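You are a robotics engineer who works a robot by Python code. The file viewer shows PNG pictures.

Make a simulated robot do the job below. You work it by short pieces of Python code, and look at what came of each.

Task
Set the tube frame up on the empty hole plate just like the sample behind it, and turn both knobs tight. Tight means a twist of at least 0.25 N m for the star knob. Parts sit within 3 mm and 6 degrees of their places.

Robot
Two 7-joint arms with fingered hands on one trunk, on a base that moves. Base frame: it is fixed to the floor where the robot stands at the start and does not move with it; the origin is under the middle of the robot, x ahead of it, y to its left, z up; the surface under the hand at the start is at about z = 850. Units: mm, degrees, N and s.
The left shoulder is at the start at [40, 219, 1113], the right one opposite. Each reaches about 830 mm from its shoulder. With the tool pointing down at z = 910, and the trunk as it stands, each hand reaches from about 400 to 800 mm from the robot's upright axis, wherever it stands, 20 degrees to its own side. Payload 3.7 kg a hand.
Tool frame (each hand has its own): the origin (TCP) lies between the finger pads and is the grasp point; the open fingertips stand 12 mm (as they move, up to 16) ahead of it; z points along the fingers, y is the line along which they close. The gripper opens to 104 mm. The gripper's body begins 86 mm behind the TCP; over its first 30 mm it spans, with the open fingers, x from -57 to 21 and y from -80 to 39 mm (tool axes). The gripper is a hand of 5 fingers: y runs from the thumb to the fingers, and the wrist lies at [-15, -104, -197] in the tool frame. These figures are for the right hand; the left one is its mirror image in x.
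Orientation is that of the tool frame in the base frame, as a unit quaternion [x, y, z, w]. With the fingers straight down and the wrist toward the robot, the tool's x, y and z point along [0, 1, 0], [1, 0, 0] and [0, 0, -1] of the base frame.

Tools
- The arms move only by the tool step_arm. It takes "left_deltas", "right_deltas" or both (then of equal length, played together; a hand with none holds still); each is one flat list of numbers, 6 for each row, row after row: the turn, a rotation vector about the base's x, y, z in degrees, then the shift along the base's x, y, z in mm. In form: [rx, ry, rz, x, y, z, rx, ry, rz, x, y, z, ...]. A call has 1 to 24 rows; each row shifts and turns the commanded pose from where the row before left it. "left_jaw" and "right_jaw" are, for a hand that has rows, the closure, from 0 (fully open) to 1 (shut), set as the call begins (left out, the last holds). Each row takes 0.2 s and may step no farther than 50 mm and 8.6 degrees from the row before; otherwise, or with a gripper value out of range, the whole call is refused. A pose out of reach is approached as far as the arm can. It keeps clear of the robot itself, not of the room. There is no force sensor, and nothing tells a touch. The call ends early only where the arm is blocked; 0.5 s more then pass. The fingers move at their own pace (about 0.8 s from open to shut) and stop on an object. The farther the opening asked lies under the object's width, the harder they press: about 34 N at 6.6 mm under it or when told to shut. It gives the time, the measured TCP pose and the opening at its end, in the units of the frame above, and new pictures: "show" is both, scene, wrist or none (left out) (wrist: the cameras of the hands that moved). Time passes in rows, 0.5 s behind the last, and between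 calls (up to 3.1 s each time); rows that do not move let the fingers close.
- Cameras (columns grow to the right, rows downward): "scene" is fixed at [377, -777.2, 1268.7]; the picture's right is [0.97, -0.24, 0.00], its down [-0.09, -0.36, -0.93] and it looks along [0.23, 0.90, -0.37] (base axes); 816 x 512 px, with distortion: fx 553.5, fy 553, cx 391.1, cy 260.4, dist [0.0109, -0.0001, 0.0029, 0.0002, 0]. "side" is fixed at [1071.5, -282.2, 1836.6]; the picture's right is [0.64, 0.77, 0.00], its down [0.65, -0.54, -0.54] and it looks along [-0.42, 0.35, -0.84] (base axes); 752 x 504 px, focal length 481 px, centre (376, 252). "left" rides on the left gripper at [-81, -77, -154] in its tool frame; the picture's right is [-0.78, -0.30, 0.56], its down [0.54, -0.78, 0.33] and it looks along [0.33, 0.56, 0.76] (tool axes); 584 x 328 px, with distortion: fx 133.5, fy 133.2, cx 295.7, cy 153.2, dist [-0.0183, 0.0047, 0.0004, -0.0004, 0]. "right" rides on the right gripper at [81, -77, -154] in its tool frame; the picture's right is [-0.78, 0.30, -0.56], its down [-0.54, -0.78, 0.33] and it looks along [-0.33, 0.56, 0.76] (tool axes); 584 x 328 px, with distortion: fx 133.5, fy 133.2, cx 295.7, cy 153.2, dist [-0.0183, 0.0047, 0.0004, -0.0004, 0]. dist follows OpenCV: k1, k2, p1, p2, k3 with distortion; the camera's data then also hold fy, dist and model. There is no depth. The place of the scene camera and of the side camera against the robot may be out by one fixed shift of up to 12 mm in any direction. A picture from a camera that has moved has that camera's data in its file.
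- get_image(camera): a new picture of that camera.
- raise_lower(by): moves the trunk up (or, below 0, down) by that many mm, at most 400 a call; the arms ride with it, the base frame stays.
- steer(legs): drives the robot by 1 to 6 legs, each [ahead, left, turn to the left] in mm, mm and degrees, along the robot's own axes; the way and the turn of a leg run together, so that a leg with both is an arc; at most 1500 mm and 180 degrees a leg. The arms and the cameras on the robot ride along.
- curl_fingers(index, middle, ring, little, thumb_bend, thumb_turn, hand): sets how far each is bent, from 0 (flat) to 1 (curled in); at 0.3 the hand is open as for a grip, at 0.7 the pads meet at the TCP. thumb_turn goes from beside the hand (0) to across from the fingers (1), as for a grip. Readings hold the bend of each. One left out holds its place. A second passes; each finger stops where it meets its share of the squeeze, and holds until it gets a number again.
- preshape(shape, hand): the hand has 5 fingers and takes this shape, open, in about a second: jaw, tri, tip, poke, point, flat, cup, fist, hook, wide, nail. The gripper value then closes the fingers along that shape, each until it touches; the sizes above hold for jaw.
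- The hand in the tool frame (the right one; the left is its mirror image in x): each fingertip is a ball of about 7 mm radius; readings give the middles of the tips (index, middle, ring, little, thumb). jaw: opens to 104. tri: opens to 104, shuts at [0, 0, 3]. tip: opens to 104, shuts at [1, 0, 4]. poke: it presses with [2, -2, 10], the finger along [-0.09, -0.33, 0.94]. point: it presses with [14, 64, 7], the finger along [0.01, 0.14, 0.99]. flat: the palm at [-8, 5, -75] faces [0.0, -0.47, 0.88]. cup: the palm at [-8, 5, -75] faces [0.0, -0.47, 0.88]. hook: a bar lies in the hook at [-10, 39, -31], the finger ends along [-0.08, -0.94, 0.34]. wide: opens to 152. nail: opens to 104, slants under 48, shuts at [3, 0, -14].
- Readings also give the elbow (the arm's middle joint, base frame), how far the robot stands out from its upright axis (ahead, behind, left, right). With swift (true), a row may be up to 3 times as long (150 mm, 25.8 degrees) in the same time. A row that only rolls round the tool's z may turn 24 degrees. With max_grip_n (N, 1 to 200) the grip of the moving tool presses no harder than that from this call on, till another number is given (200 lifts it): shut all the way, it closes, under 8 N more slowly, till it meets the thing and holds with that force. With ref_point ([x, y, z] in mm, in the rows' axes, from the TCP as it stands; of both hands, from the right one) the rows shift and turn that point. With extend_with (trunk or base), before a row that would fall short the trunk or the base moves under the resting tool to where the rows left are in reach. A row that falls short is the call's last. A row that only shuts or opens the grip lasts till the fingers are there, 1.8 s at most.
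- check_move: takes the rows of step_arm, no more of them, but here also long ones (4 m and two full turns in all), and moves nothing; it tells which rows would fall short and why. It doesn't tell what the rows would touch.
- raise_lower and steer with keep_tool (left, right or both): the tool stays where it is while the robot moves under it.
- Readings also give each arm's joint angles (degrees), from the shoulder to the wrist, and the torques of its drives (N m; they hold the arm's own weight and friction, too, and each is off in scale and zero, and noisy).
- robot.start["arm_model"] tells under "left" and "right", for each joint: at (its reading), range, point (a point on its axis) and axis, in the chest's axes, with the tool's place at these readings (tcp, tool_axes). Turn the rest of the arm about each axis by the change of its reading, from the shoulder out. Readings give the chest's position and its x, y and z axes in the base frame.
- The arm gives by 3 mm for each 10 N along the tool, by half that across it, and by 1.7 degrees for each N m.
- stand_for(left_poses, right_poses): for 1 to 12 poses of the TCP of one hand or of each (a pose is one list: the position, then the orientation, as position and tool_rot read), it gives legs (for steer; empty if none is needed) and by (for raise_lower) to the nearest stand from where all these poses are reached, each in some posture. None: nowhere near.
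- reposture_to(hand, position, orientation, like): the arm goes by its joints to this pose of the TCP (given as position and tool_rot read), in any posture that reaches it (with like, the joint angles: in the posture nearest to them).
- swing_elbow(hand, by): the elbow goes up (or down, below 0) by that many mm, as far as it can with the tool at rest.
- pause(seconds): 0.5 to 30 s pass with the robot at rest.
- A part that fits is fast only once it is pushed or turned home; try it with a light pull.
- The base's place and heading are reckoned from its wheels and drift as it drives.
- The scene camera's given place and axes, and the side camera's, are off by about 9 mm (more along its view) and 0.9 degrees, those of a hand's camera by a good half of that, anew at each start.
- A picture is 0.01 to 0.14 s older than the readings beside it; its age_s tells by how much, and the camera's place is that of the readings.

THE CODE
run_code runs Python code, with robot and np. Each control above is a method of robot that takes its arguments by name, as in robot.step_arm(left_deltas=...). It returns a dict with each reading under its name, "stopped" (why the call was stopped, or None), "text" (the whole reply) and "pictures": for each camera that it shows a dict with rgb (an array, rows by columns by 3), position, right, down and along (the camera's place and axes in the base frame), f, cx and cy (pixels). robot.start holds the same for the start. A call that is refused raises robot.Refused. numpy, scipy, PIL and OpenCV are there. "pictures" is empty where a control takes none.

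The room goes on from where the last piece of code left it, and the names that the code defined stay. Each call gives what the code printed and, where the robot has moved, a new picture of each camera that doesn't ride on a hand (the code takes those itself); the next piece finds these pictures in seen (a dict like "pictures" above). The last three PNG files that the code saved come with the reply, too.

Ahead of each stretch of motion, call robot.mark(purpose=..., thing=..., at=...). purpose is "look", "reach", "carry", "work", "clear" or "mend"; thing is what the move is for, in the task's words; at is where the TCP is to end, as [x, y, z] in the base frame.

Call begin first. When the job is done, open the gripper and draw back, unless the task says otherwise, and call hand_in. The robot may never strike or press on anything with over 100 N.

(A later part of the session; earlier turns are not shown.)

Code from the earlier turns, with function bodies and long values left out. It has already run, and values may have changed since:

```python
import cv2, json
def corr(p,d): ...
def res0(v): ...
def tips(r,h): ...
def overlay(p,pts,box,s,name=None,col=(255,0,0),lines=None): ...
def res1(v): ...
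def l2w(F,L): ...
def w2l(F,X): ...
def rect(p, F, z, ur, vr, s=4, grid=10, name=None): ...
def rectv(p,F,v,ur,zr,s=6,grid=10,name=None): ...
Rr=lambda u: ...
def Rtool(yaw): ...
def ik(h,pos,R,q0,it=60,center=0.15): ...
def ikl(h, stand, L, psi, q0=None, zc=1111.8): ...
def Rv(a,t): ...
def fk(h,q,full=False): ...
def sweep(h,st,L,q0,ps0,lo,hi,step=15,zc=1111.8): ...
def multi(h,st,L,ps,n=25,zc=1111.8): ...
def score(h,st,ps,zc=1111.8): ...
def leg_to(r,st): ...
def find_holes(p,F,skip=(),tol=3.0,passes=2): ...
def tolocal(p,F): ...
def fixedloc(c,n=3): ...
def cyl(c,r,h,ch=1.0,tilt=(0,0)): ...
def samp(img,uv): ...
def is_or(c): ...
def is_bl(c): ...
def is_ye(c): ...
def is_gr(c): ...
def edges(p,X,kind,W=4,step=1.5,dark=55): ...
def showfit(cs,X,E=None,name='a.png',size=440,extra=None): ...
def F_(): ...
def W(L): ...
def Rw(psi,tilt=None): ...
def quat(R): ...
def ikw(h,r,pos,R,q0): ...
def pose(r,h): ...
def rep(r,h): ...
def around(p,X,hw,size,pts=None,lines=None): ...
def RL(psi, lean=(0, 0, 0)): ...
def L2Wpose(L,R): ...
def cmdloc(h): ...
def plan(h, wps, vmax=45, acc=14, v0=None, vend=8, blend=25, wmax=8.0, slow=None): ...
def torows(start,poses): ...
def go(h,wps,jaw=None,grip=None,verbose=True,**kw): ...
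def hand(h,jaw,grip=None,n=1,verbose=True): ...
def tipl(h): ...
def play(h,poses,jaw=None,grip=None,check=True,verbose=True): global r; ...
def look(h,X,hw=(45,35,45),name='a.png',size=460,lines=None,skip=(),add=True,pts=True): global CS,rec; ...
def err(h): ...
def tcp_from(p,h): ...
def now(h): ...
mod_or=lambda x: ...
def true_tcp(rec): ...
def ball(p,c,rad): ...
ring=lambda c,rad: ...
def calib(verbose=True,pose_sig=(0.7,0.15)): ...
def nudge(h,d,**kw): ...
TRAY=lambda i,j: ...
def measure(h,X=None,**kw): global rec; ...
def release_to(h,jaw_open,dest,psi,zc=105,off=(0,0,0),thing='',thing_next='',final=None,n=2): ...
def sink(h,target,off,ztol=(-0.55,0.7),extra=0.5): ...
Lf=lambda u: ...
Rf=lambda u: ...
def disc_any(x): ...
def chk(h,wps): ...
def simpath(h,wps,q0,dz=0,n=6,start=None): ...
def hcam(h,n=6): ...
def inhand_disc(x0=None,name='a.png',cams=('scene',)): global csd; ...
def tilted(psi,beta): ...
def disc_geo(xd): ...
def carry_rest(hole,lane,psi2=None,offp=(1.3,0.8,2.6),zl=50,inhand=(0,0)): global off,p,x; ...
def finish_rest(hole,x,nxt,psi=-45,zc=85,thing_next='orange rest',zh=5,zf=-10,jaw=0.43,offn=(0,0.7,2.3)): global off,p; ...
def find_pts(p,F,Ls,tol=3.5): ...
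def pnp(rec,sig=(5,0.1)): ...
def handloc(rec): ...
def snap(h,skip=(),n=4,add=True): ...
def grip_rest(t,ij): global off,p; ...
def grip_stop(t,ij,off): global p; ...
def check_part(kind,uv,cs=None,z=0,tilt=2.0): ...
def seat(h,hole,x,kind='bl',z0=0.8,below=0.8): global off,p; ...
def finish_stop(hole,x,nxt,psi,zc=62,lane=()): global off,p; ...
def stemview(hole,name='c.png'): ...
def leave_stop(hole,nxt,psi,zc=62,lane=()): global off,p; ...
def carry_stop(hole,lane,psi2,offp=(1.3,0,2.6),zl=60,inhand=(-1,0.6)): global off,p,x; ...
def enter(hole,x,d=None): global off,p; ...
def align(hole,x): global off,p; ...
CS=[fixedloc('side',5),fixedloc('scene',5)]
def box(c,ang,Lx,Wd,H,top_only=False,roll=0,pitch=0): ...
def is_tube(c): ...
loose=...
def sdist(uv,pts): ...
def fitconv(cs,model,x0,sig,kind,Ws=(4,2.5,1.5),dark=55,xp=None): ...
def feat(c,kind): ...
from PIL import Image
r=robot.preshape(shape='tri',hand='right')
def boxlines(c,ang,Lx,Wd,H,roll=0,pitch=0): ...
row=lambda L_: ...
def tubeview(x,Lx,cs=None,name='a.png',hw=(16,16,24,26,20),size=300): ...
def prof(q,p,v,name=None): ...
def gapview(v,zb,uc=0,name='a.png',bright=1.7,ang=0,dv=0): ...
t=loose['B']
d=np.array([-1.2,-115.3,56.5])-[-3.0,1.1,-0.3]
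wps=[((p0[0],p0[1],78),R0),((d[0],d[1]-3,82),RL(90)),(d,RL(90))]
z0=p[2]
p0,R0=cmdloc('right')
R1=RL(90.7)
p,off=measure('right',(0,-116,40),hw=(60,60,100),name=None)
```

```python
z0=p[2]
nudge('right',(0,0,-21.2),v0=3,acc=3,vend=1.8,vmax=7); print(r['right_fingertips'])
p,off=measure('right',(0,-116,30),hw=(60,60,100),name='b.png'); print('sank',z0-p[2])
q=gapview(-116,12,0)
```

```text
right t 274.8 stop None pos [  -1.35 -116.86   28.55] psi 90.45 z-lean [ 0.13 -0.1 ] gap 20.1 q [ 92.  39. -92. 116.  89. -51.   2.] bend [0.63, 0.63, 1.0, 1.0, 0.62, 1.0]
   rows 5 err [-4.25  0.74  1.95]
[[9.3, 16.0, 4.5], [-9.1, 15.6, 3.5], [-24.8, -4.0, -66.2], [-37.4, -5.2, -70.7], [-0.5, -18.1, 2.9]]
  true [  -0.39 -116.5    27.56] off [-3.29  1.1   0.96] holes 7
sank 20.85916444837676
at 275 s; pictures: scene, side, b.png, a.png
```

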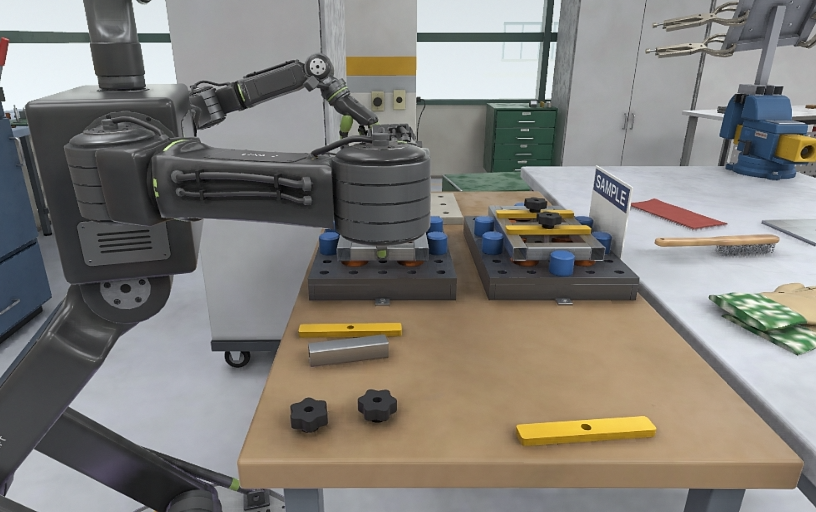

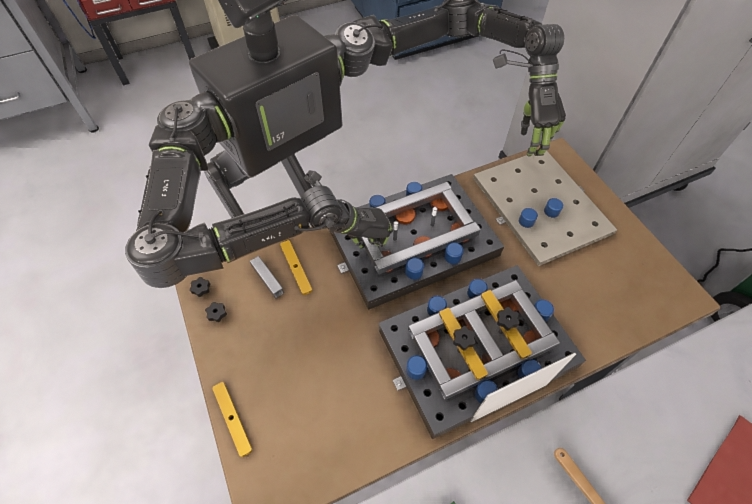

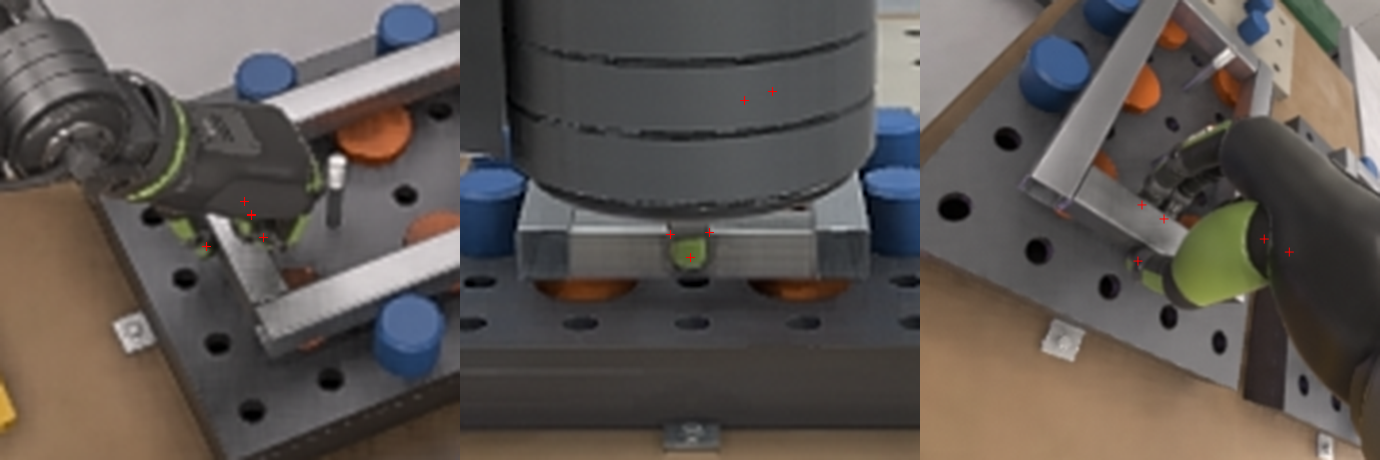

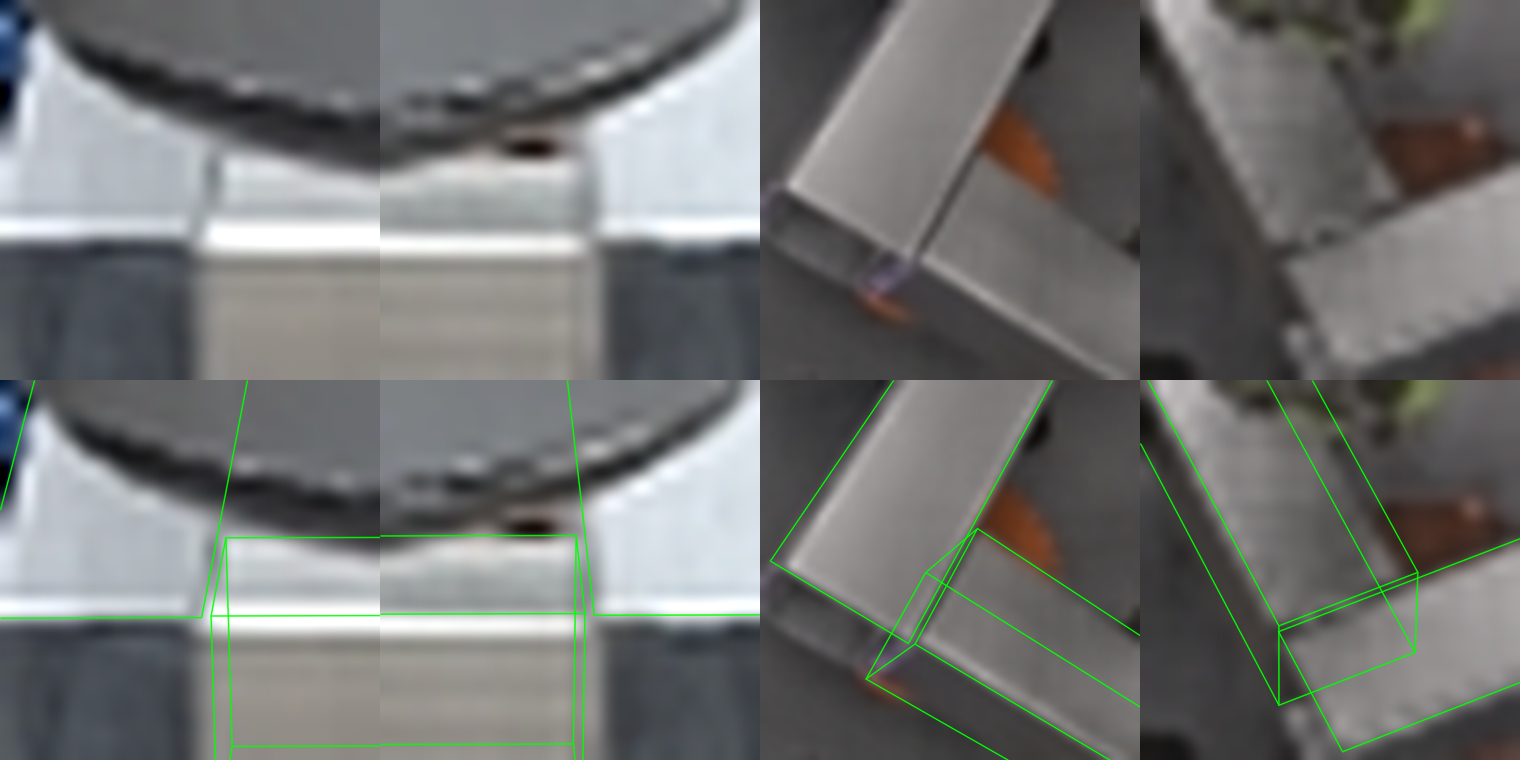

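```python
p0,R0=cmdloc('right'); robot.mark(purpose='clear',thing='short tube',at=W(p0+[0,0,35]).tolist())
t=loose['A']; e=np.array([np.cos(np.radians(t[2])),np.sin(np.radians(t[2])),0])
g=np.array([t[0],t[1],-24.5])+26*e; d=g-[-3.0,0.8,0.5]; R1=RL(t[2]+90)
wps=[((p0[0],p0[1]-2,66),R0),((d[0],d[1],40),R1),(d,R1)]
simpath('right',wps,r['right_joint angles']); print(chk('right',wps)); print(chk('right',wps+[((d[0],d[1],100),R1),((29,0,100),RL(90)),((29,0,28),RL(90))]))
hand('right',0.64)
robot.mark(purpose='reach',thing='short tube',at=W(g).tolist())
go('right',[((p0[0],p0[1]-2,72),R0),((p0[0]-5,-180,68),RL(94)),((d[0],d[1],35),R1),(d,R1)],v0=7,acc=12,vend=4,blend=24,vmax=48,jaw=0.62)
p,off=measure('right',(t[0],t[1],-20),hw=(40,60,70))
tubeview([t[0],t[1],-16.2,t[2]+180,0,0],108,name='b.png')
```

```text
[   3. -120.   66.] q [ 85.  38. -77. 115.  90. -64.   1.] emax 0.0 min margin 28 elbow [   5. -512.  208.]
[ -16. -353.   40.] q [ 67.  81. -63. 125. 117. -70. -49.] emax 0.0 min margin 18 elbow [-150. -687.  210.]
[ -16. -353.  -25.] q [ 54.  80. -62. 124. 110. -62. -54.] emax 0.0 min margin 19 elbow [-152. -686.  193.]
every row is in reach
right fingertips at the last pose, as now bent (base frame): [[505.0, -116.0, 864.0], [523.0, -117.0, 864.0], [539.0, -137.0, 934.0], [551.0, -139.0, 938.0], [514.0, -151.0, 865.0]]
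every row is in reach
right fingertips at the last pose, as now bent (base frame): [[640.0, 216.0, 917.0], [657.0, 212.0, 917.0], [668.0, 188.0, 987.0], [679.0, 183.0, 991.0], [640.0, 181.0, 918.0]]
right t 276.1 stop None pos [  -0.36 -116.3    26.85] psi 90.57 z-lean [ 0.01 -0.11] gap 37.4 q [ 92.  39. -93. 116.  89. -51.   2.] bend [0.55, 0.56, 0.96, 0.97, 0.56, 1.0]
   rows 1 err [-3.26  1.3   0.25]
right t 278.6 stop None pos [ -18.96 -351.85  -23.75] psi 102.97 z-lean [ 0.03 -0.11] gap 38.7 q [ 77.  82. -88. 125. 112. -58. -55.] bend [0.55, 0.55, 0.95, 0.96, 0.55, 1.0]
   rows 10 err [-3.43  1.15  1.25]
  true [ -18.74 -353.77  -23.47] off [-3.22 -0.76  1.53] holes 2
at 279 s; pictures: scene, side, a.png, b.png
```

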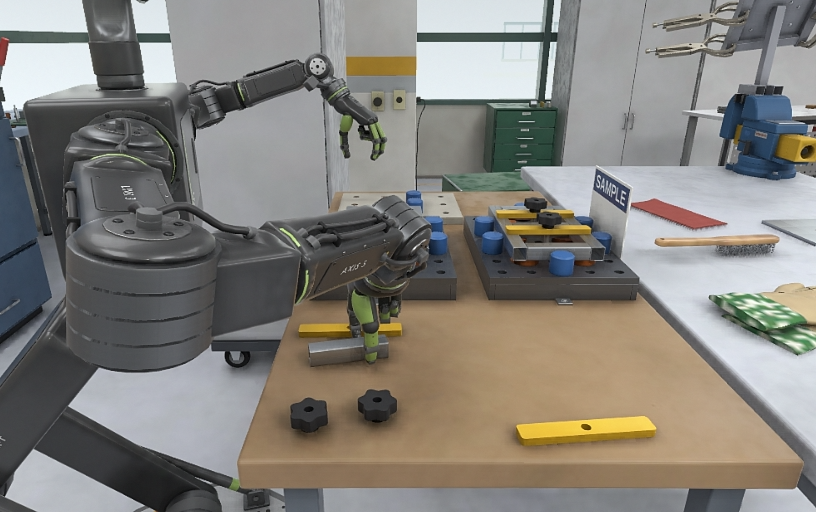

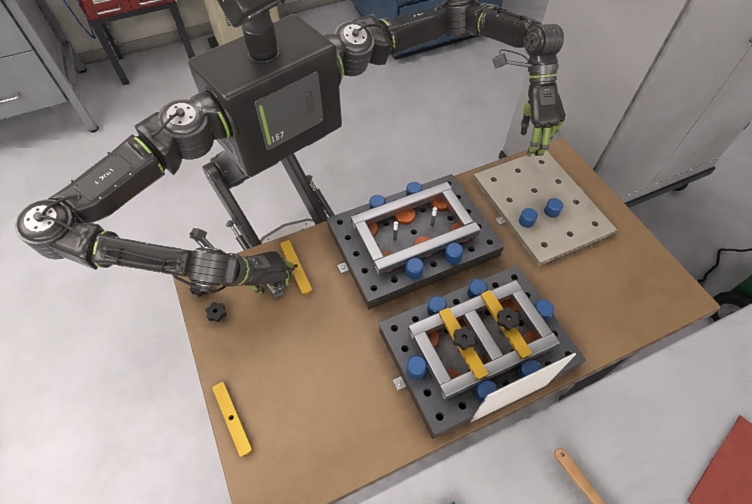

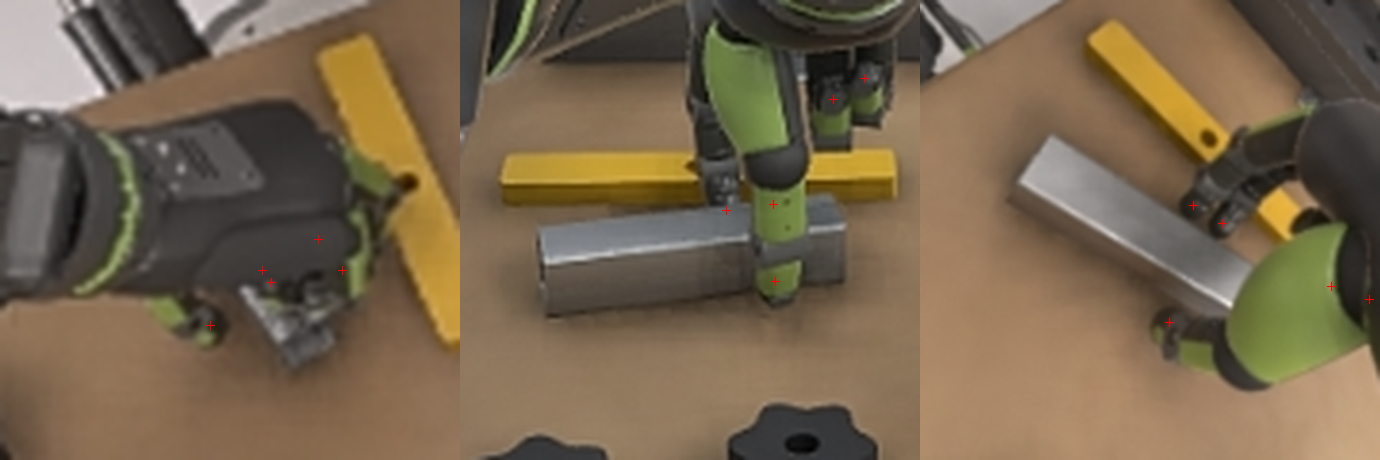

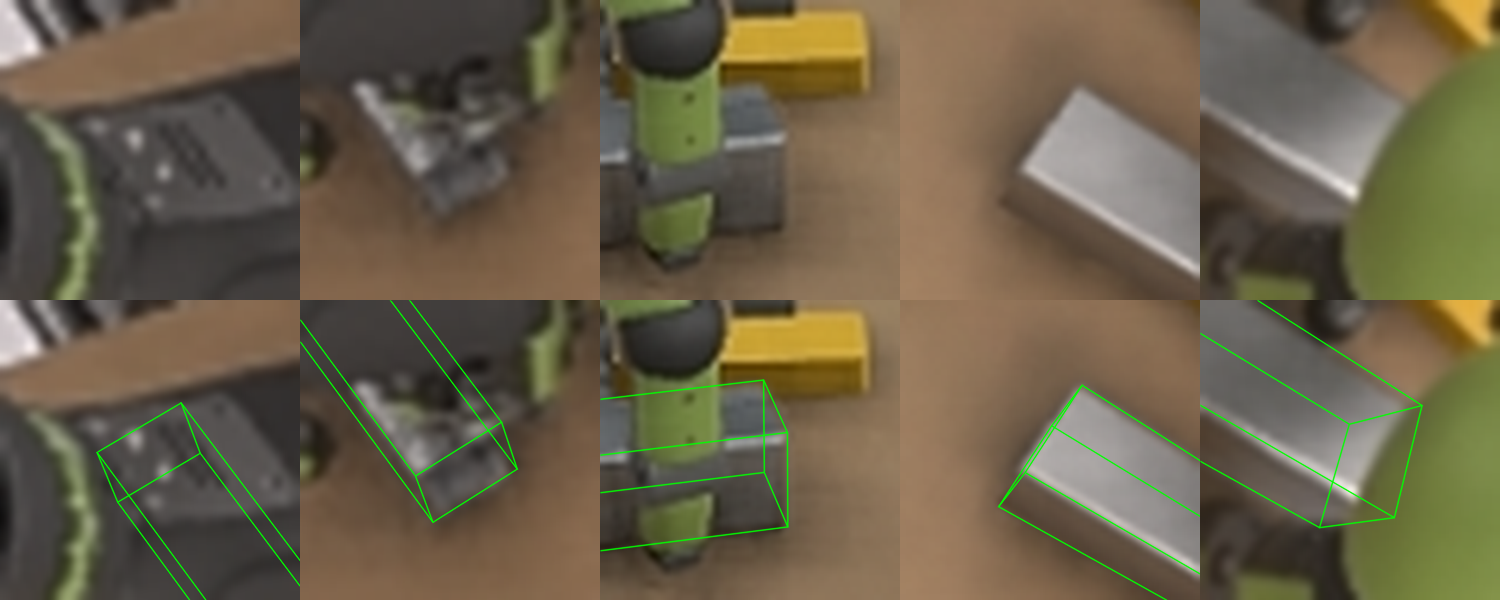

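```python
hand('right',1.0,grip=18,n=4); print(r['right_fingertips'])
assert 16<r['right_finger_gap']<25
robot.mark(purpose='carry',thing='short tube',at=W((26,0,29)).tolist())
p0,R0=cmdloc('right'); d=np.array([26.3,0.6,61.5])-[-3.2,1.1,0.0]
wps=[((p0[0],p0[1],45),R0),((p0[0]+28,-170,102),RL(94)),((d[0],d[1],102),RL(90)),(d,RL(90))]
go('right',wps,v0=3,acc=8,vmax=40,vend=3,blend=22); print(r['right_fingertips'])
p,off=measure('right',(0,0,45),hw=(60,70,100),name='b.png')
q=gapview(0,44,0)
```

```text
right t 281.2 stop None pos [ -18.89 -351.73  -23.55] psi 102.97 z-lean [ 0.03 -0.11] gap 17.6 q [ 77.  82. -88. 125. 112. -58. -55.] bend [0.63, 0.63, 1.0, 1.0, 0.62, 1.0]
   rows 4 err [-3.36  1.27  1.45]
[[8.9, 16.2, 3.9], [-8.0, 15.9, 3.3], [-24.8, -5.3, -65.1], [-37.3, -6.2, -69.8], [0.2, -18.7, 3.2]]
right t 285.6 stop None pos [26.63  0.12 62.85] psi 89.76 z-lean [0.1  0.13] gap 17.4 q [ 96.  18. -92.  94.  95. -53.   1.] bend [0.63, 0.64, 1.0, 1.0, 0.62, 1.0]
   rows 16 err [-2.87  0.62  1.35]
[[8.0, 16.6, 4.3], [-10.0, 15.2, 3.8], [-24.8, -5.3, -65.1], [-37.3, -6.2, -69.8], [1.4, -18.9, 2.7]]
  true [26.73  0.01 61.71] off [-2.77  0.51  0.21] holes 6
at 286 s; pictures: scene, side, b.png, a.png
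```

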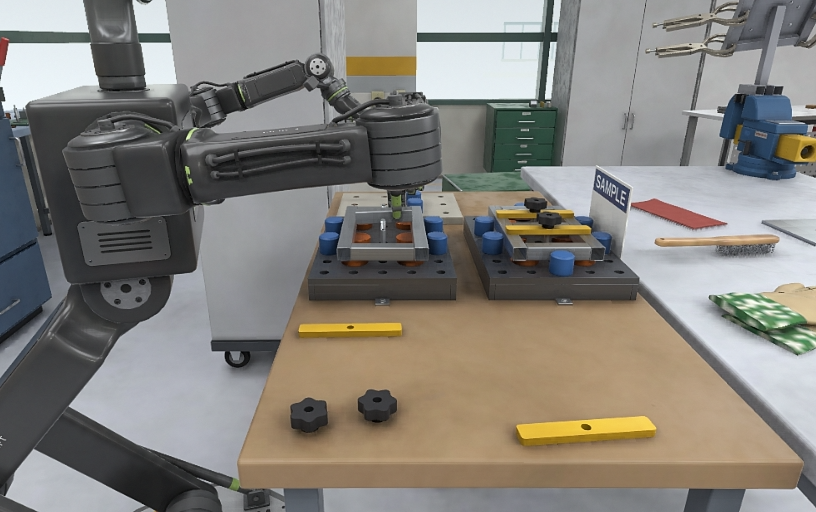

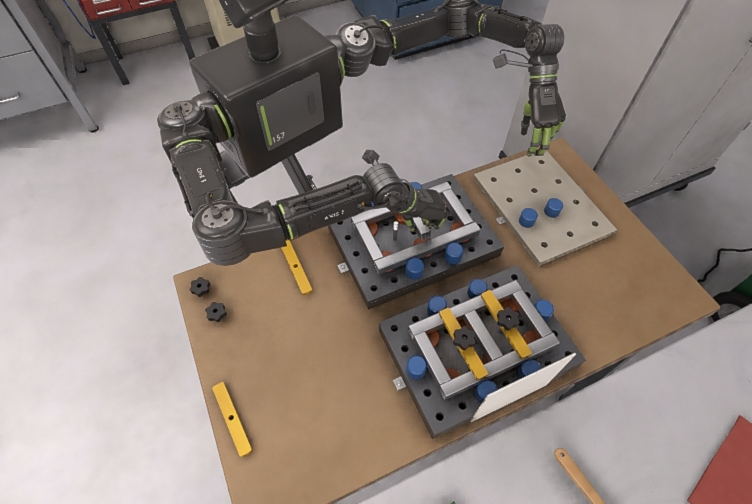

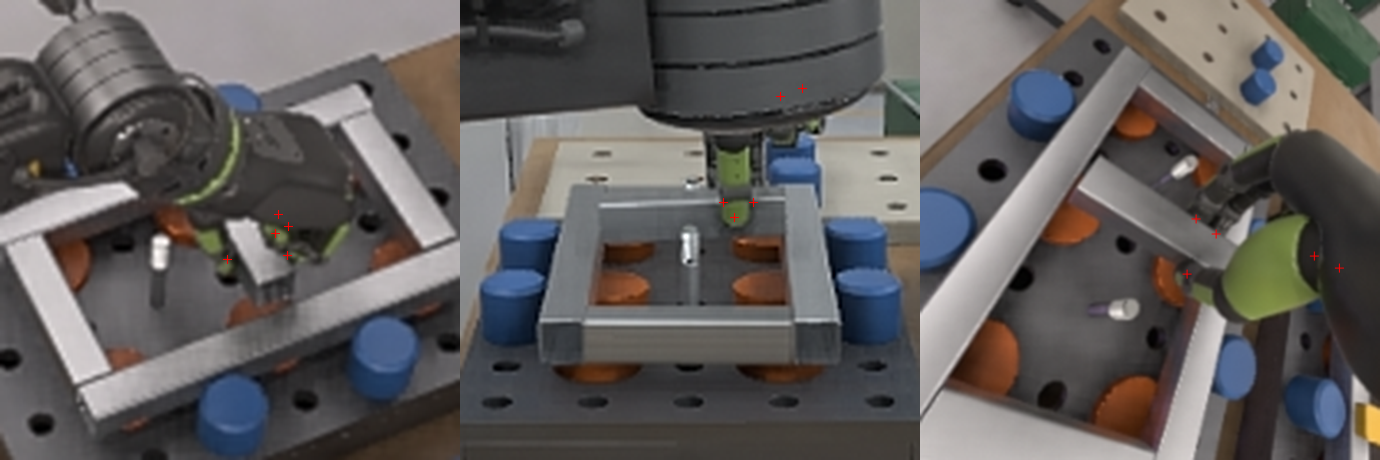

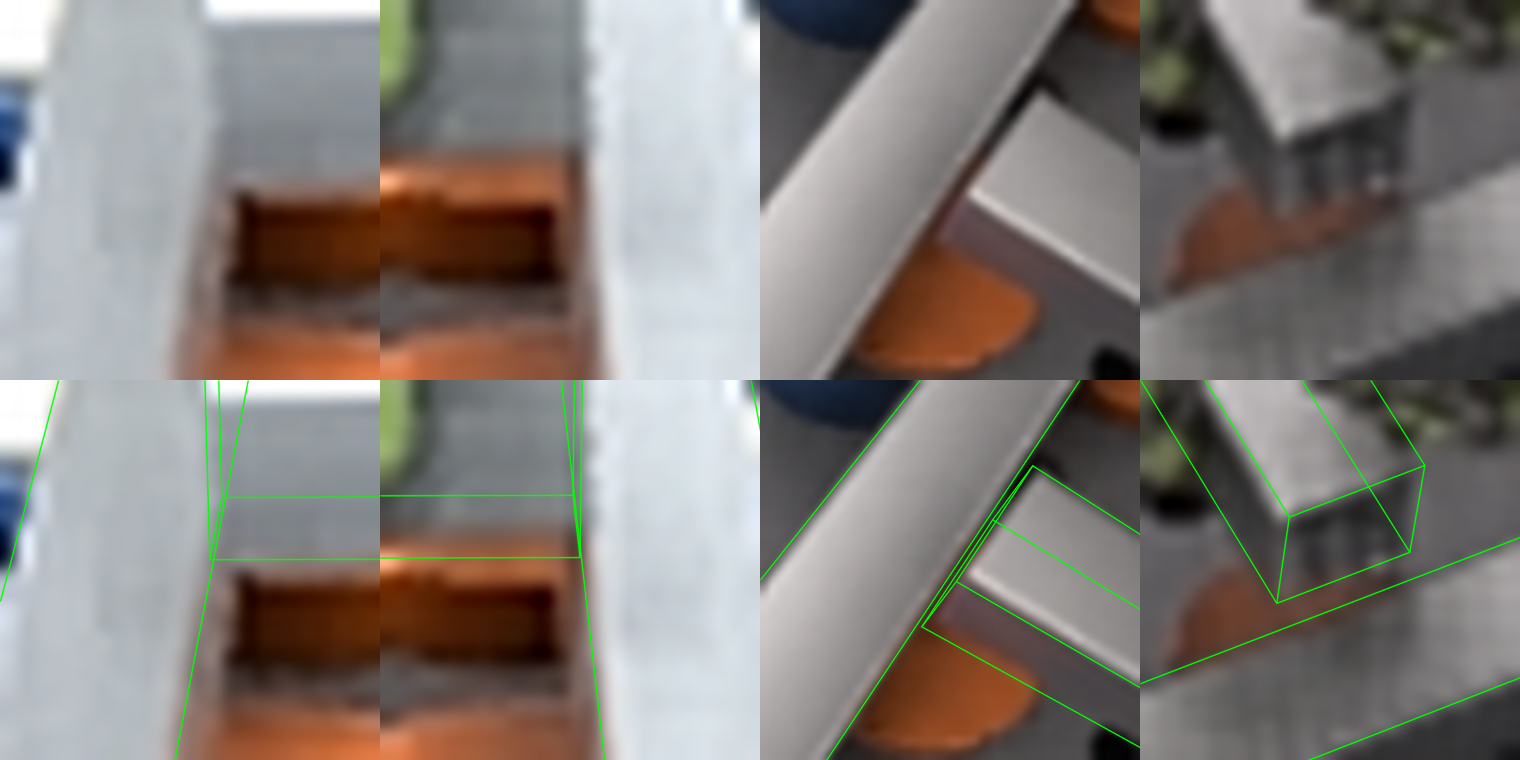

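```python
z0=p[2]; p0,R0=cmdloc('right'); R1=RL(91.0)
go('right',[(p0+[-0.6,0,-3.5],R1),(p0+[-0.6,0,-7.5],R1),(p0+[-1.4,0,-9.0],R1),(p0+[-1.4,0,-13.5],R1)],v0=2.5,acc=1,vend=1.8,vmax=2.4,blend=0.5); print(r['right_fingertips'])
p,off=measure('right',(0,0,40),hw=(60,60,100),name='b.png'); print('sank',z0-p[2])
q=gapview(0,31.5,0)
```

```text
right t 287.1 stop None pos [24.7  -1.2  49.65] psi 90.80 z-lean [ 0.13 -0.1 ] gap 17.3 q [ 94.  18. -92.  94.  94. -52.   0.] bend [0.63, 0.64, 1.0, 1.0, 0.62, 1.0]
   rows 6 err [-3.4  -0.7   1.65]
[[8.0, 16.6, 4.3], [-8.3, 15.7, 4.5], [-24.8, -5.3, -65.1], [-37.3, -6.2, -69.8], [-0.1, -19.4, 2.8]]
  true [24.85 -0.27 47.52] off [-3.25  0.23 -0.48] holes 3
sank 14.19209639176762
at 287 s; pictures: scene, side, b.png, a.png
```

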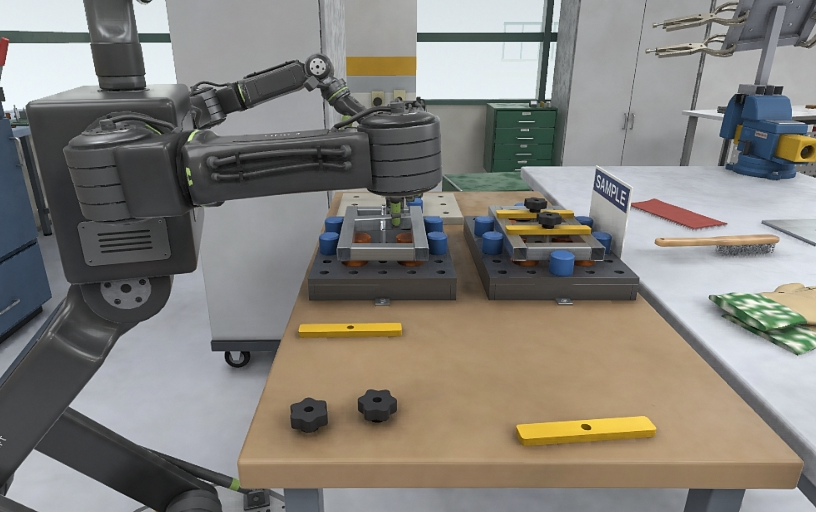

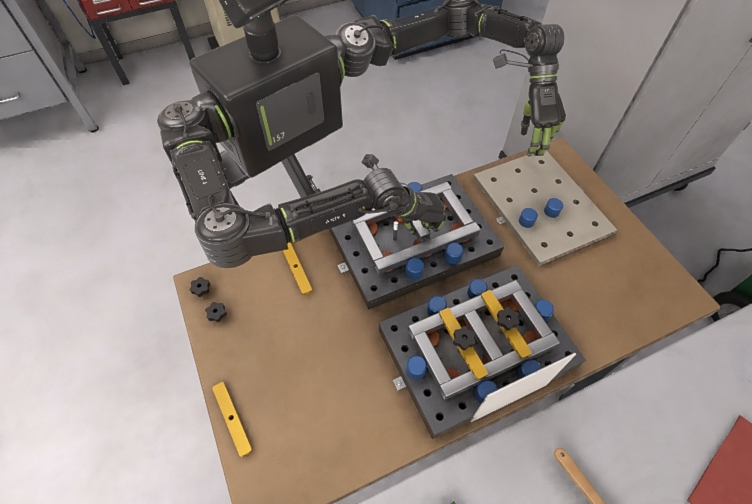

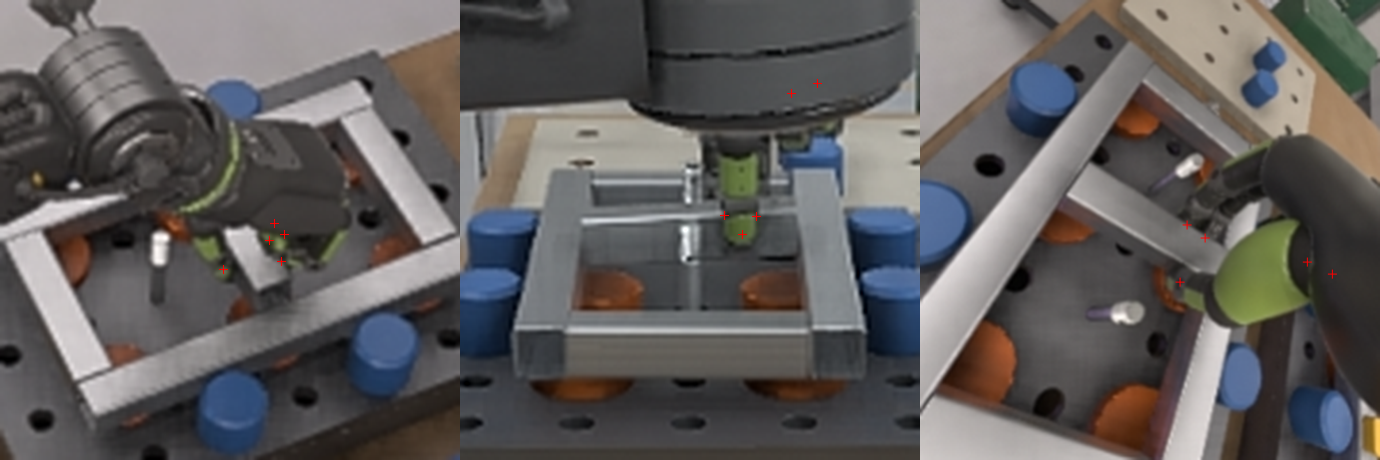

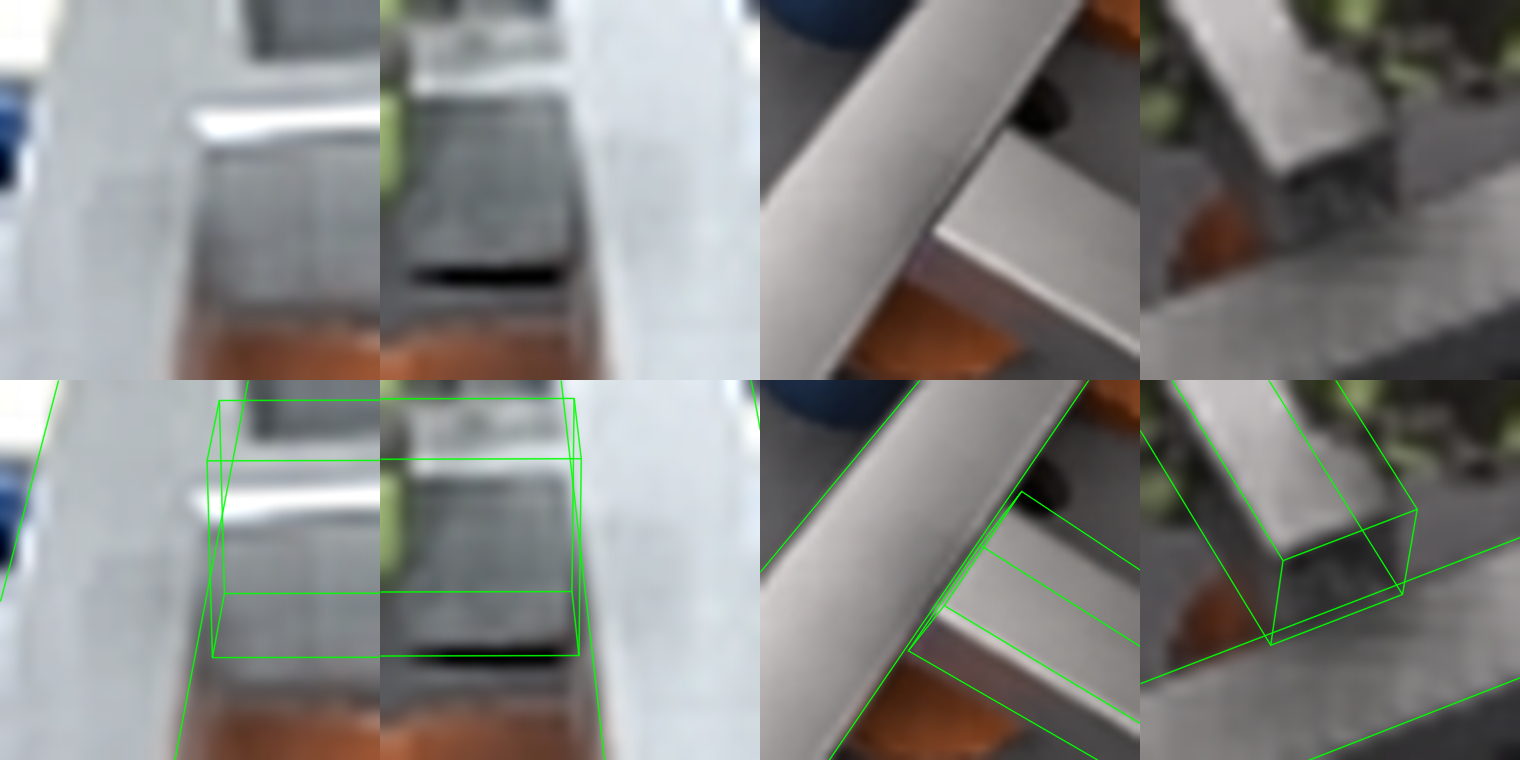

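```python
z0=p[2]; p0,R0=cmdloc('right'); R1=RL(91.0,(0,2.5,0))
go('right',[(p0+[1.4,1.0,-9],R1),(p0+[1.4,1.0,-18.8],R1)],v0=3,acc=2,vend=1.8,vmax=5,blend=3); print(r['right_fingertips'])
p,off=measure('right',(0,0,30),hw=(60,60,100),name='b.png'); print('sank',z0-p[2])
q=gapview(0,12,0)
```

```text
right t 288.4 stop None pos [25.97  1.09 30.45] psi 90.69 z-lean [-2.17 -0.17] gap 17.3 q [ 92.  17. -92.  92.  95. -51.  -2.] bend [0.63, 0.63, 1.0, 1.0, 0.62, 1.0]
   rows 5 err [-3.53  0.59  1.25]
[[8.7, 16.5, 4.1], [-8.3, 15.7, 4.5], [-24.8, -5.3, -65.1], [-37.3, -6.2, -69.8], [-0.1, -19.4, 2.8]]
  true [26.58  1.15 30.64] off [-2.92  0.65  1.44] holes 1
sank 16.880976083726324
at 288 s; pictures: scene, side, b.png, a.png
```

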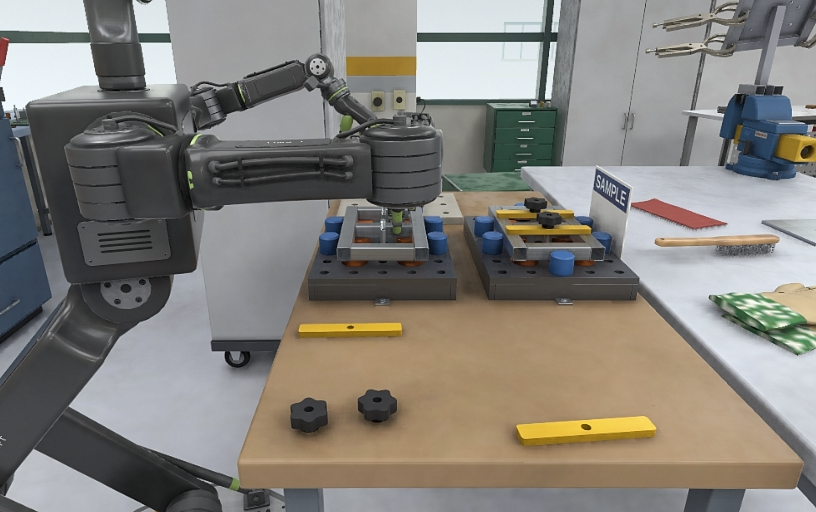

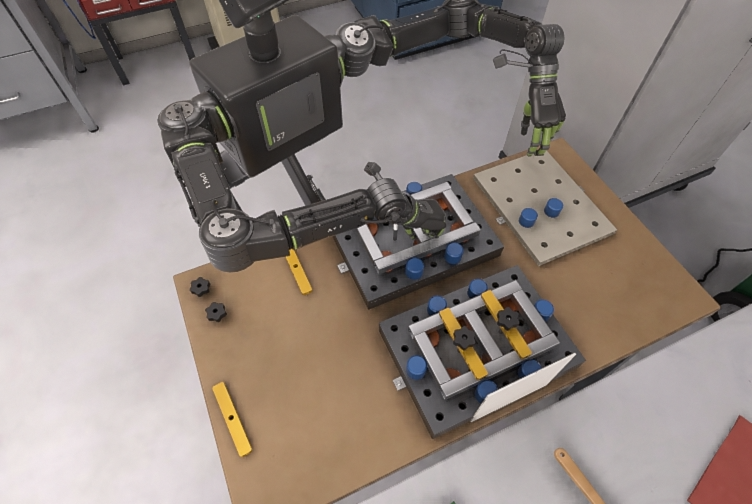

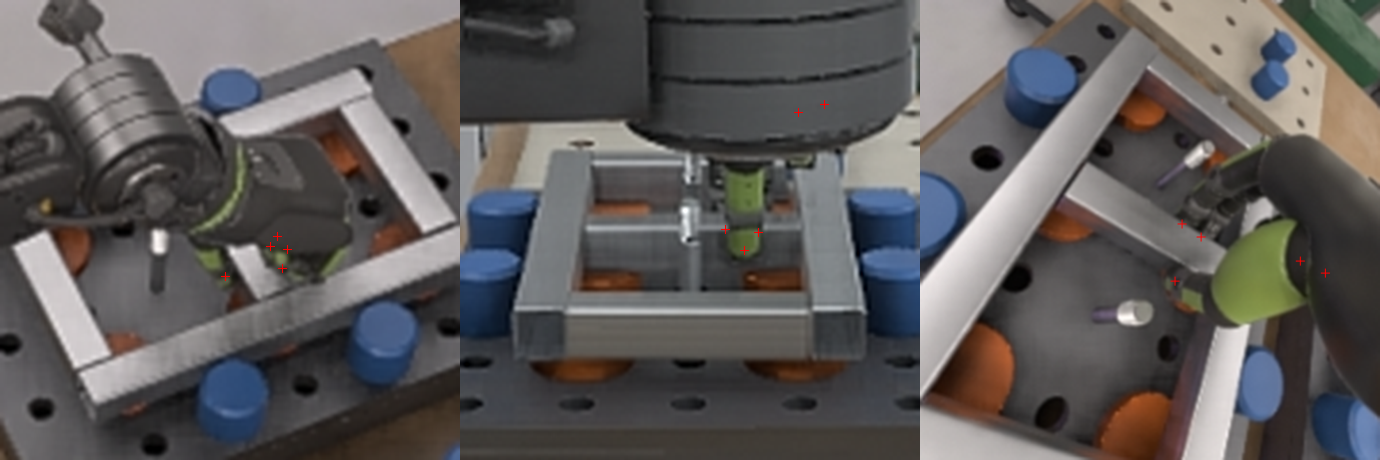

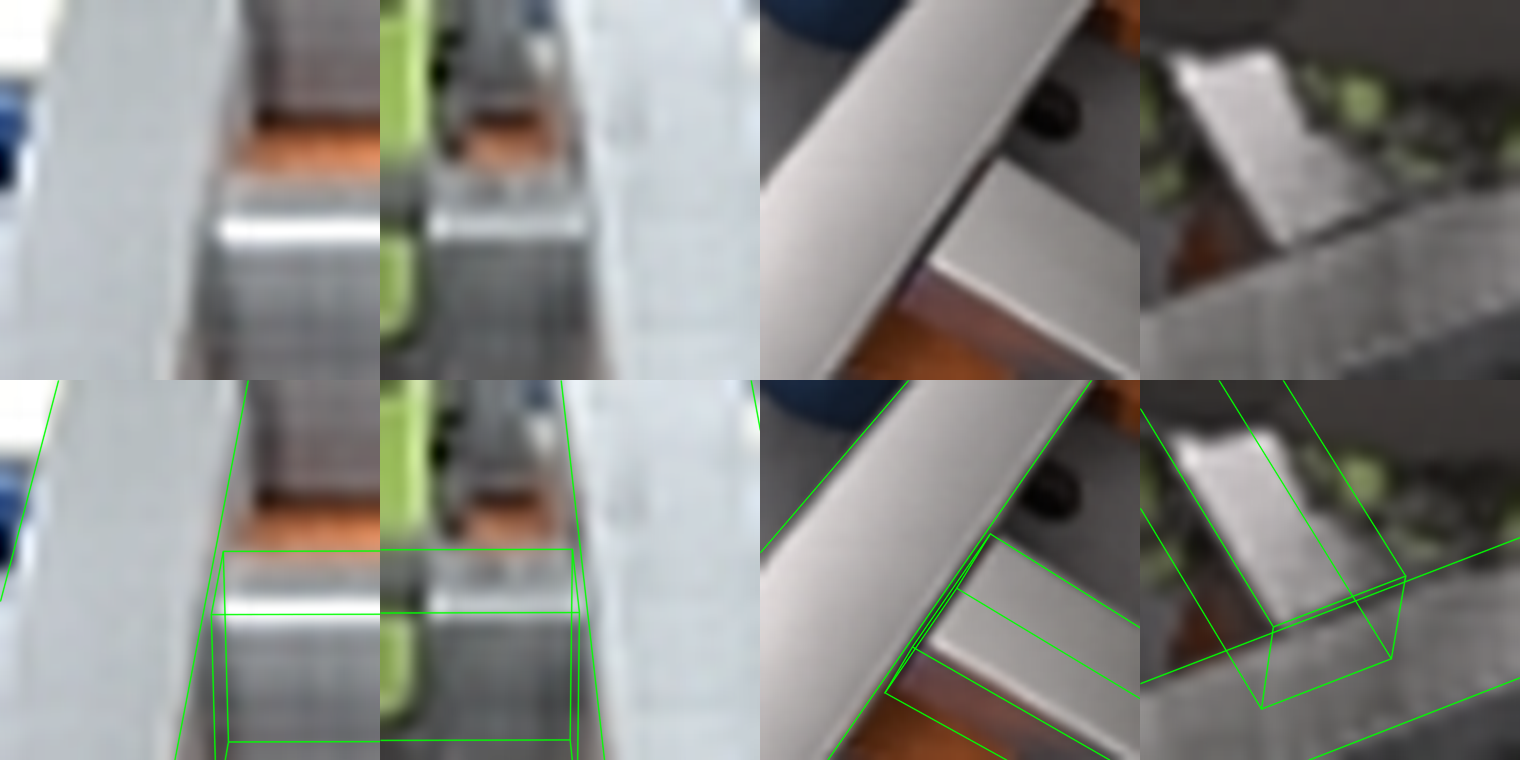

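```python
p0,R0=cmdloc('right'); robot.mark(purpose='clear',thing='short tube',at=W(p0+[0,0,62]).tolist())
hand('right',0.64)
t=loose['s1']; g=np.array([t[0],t[1],-8.0]); d=g-[-3.2,0.6,1.2]; R1=RL(t[2]+90)
robot.mark(purpose='reach',thing='yellow strap',at=W(g).tolist())
go('right',[((p0[0]+1,p0[1],98),R0),((5,-125,92),RL(91)),((d[0],d[1],40),R1),(d,R1)],v0=7,acc=12,vend=5,blend=22,vmax=48,jaw=0.6)
p,off=measure('right',(t[0],t[1],-25),hw=(50,70,80))
print(simpath('left',[((73.4,278.7,60),RL(0)),((73.4,278.7,-2),RL(0)),((73.4,278.7,85),RL(0)),((100,200,85),RL(-10)),((100,-150,85),RL(-10)),((0,-150,85),RL(-10)),((0,-150,21),RL(-10)),((0,-150,90),RL(-10)),((73.4,354.7,60),RL(10)),((73.4,354.7,-2),RL(10)),((0,150,80),RL(10)),((0,150,21),RL(10))],r['left_joint angles']))
```

```text
right t 289.9 stop None pos [25.68  1.43 30.25] psi 90.80 z-lean [-2.17 -0.17] gap 37.1 q [ 92.  17. -92.  92.  95. -51.  -2.] bend [0.55, 0.55, 0.95, 0.97, 0.56, 1.0]
   rows 1 err [-3.82  0.93  1.05]
right t 293.5 stop None pos [ -47.93 -283.81   -8.85] psi 91.14 z-lean [-0.1  -0.13] gap 39.9 q [ 85.  75. -94. 136.  94. -49. -19.] bend [0.54, 0.54, 0.95, 0.96, 0.54, 1.0]
   rows 12 err [-4.47  3.37  0.35]
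  true [ -47.2  -285.45   -9.37] off [-3.75  1.72 -0.17] holes 2
[ 73. 279.  60.] q [ 72.  61. -60.  88.  75. -67.   9.] emax 0.0 min margin 44 elbow [-316.  319.  190.]
[ 73. 279.  -2.] q [ 65.  61. -62.  88.  72. -59.  10.] emax 0.0 min margin 49 elbow [-323.  317.  171.]
[ 73. 279.  85.] q [ 76.  61. -61.  88.  76. -70.   9.] emax 0.0 min margin 44 elbow [-312.  319.  201.]
[100 200  85] q [ 80.  53. -65.  89.  78. -69.   9.] emax 0.0 min margin 45 elbow [-274.  305.  204.]
[ 100 -150   85] q [ 92.  13. -83.  98.  61. -78.  62.] emax 0.0 min margin 36 elbow [-117.  150.  247.]
[   0 -150   85] q [102.  19. -91. 121.  65. -79.  81.] emax 0.0 min margin 23 elbow [-137.  174.  295.]
[   0 -150   21] q [ 93.  18. -96. 121.  53. -78.  84.] emax 0.0 min margin 22 elbow [-130.  173.  249.]
[   0 -150   90] q [103.  19. -91. 121.  66. -79.  81.] emax 0.0 min margin 22 elbow [-138.  173.  303.]
[ 73. 355.  60.] q [ 86.  63. -79.  77.  81. -60.  10.] emax 0.0 min margin 20 elbow [-322.  323.  225.]
[ 73. 355.  -2.] q [ 72.  62. -70.  77.  75. -55.  10.] emax 0.0 min margin 55 elbow [-324.  321.  188.]
[  0 150  80] q [ 80.  64. -69. 122.  64. -79.  52.] emax 0.0 min margin 21 elbow [-330.  325.  214.]
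[  0 150  21] q [ 75.  65. -75. 123.  56. -72.  55.] emax 0.0 min margin 21 elbow [-337.  325.  199.]
[ 74.93  65.46 -75.28 122.87  55.6  -71.57  55.34]
at 294 s; pictures: scene, side, a.png
```

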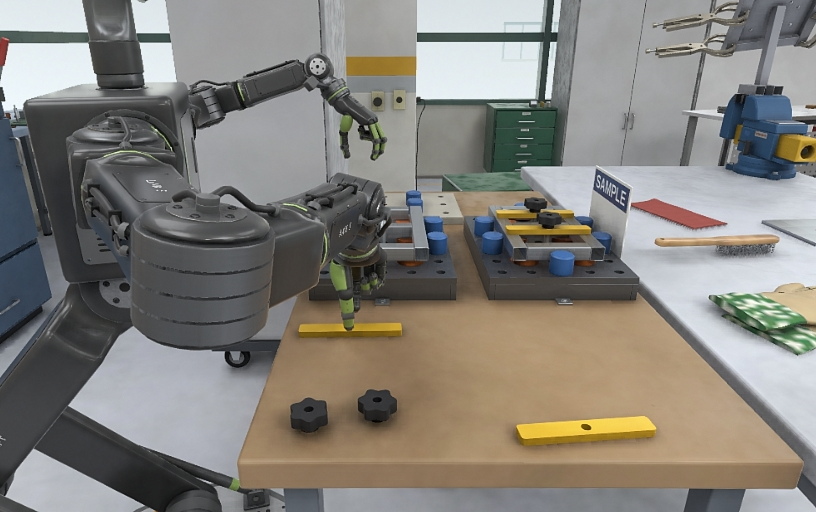

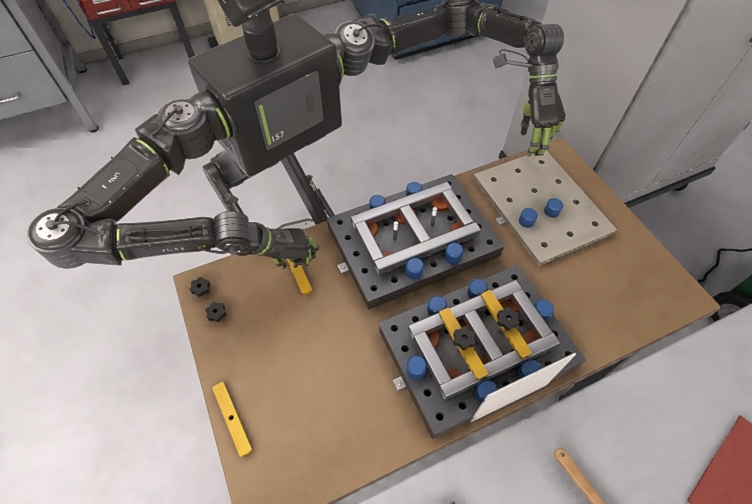

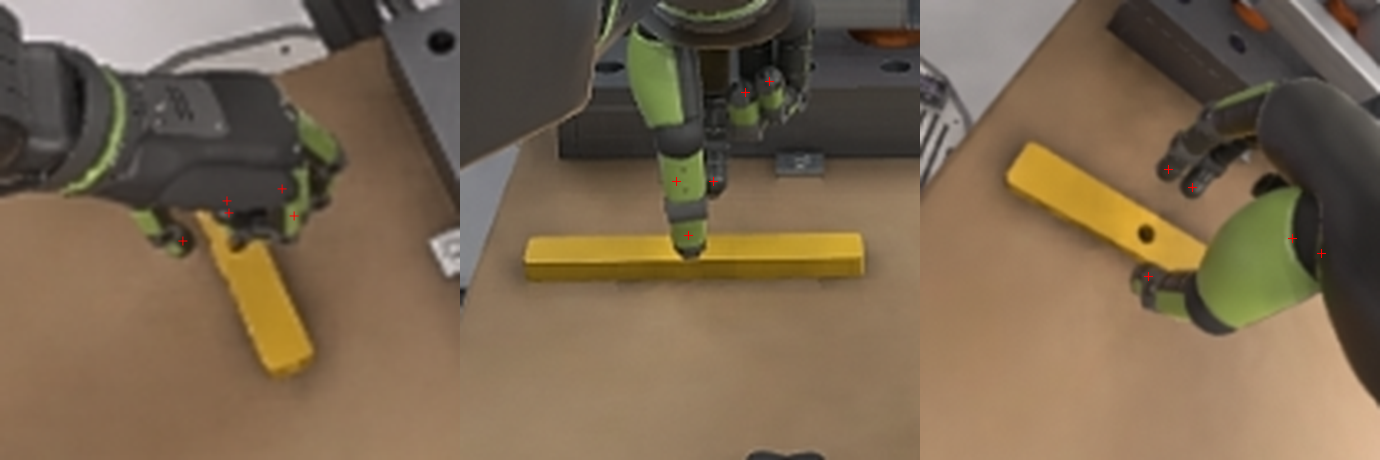

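```python
def topcmp(z=36.5,name='a.png',s=3.2,n=10):
    sd=fixedloc('side',n); Z=np.zeros(4); ims=[]
    for u0 in(0,305):
        im=rect(sd,np.array([u0,0,0,0]),z,(-125,125),(-190,190),s=s,grid=0)
        f=lambda u,v:(int(round((v+190)*s)),int(round((u+125)*s)))
        for (u1,u2,v1,v2) in[(54,79,-129,129),(-79,-54,-129,129),(-54,54,104,129),(-54,54,-129,-104),(-54,54,-12.5,12.5)]:
            cv2.rectangle(im,f(u1,v1),f(u2,v2),(0,255,0),1)
        ims.append(im)
    Image.fromarray(np.vstack(ims)).save(name)
topcmp()
rc=CS[2]; Image.fromarray(around(rc,(0,-150,5),50,700,[(0,-150,0),(50,-150,0),(-50,-150,0),(-100,-150,0)])).save('b.png')
```

```text
at 294 s; pictures: a.png, b.png
```

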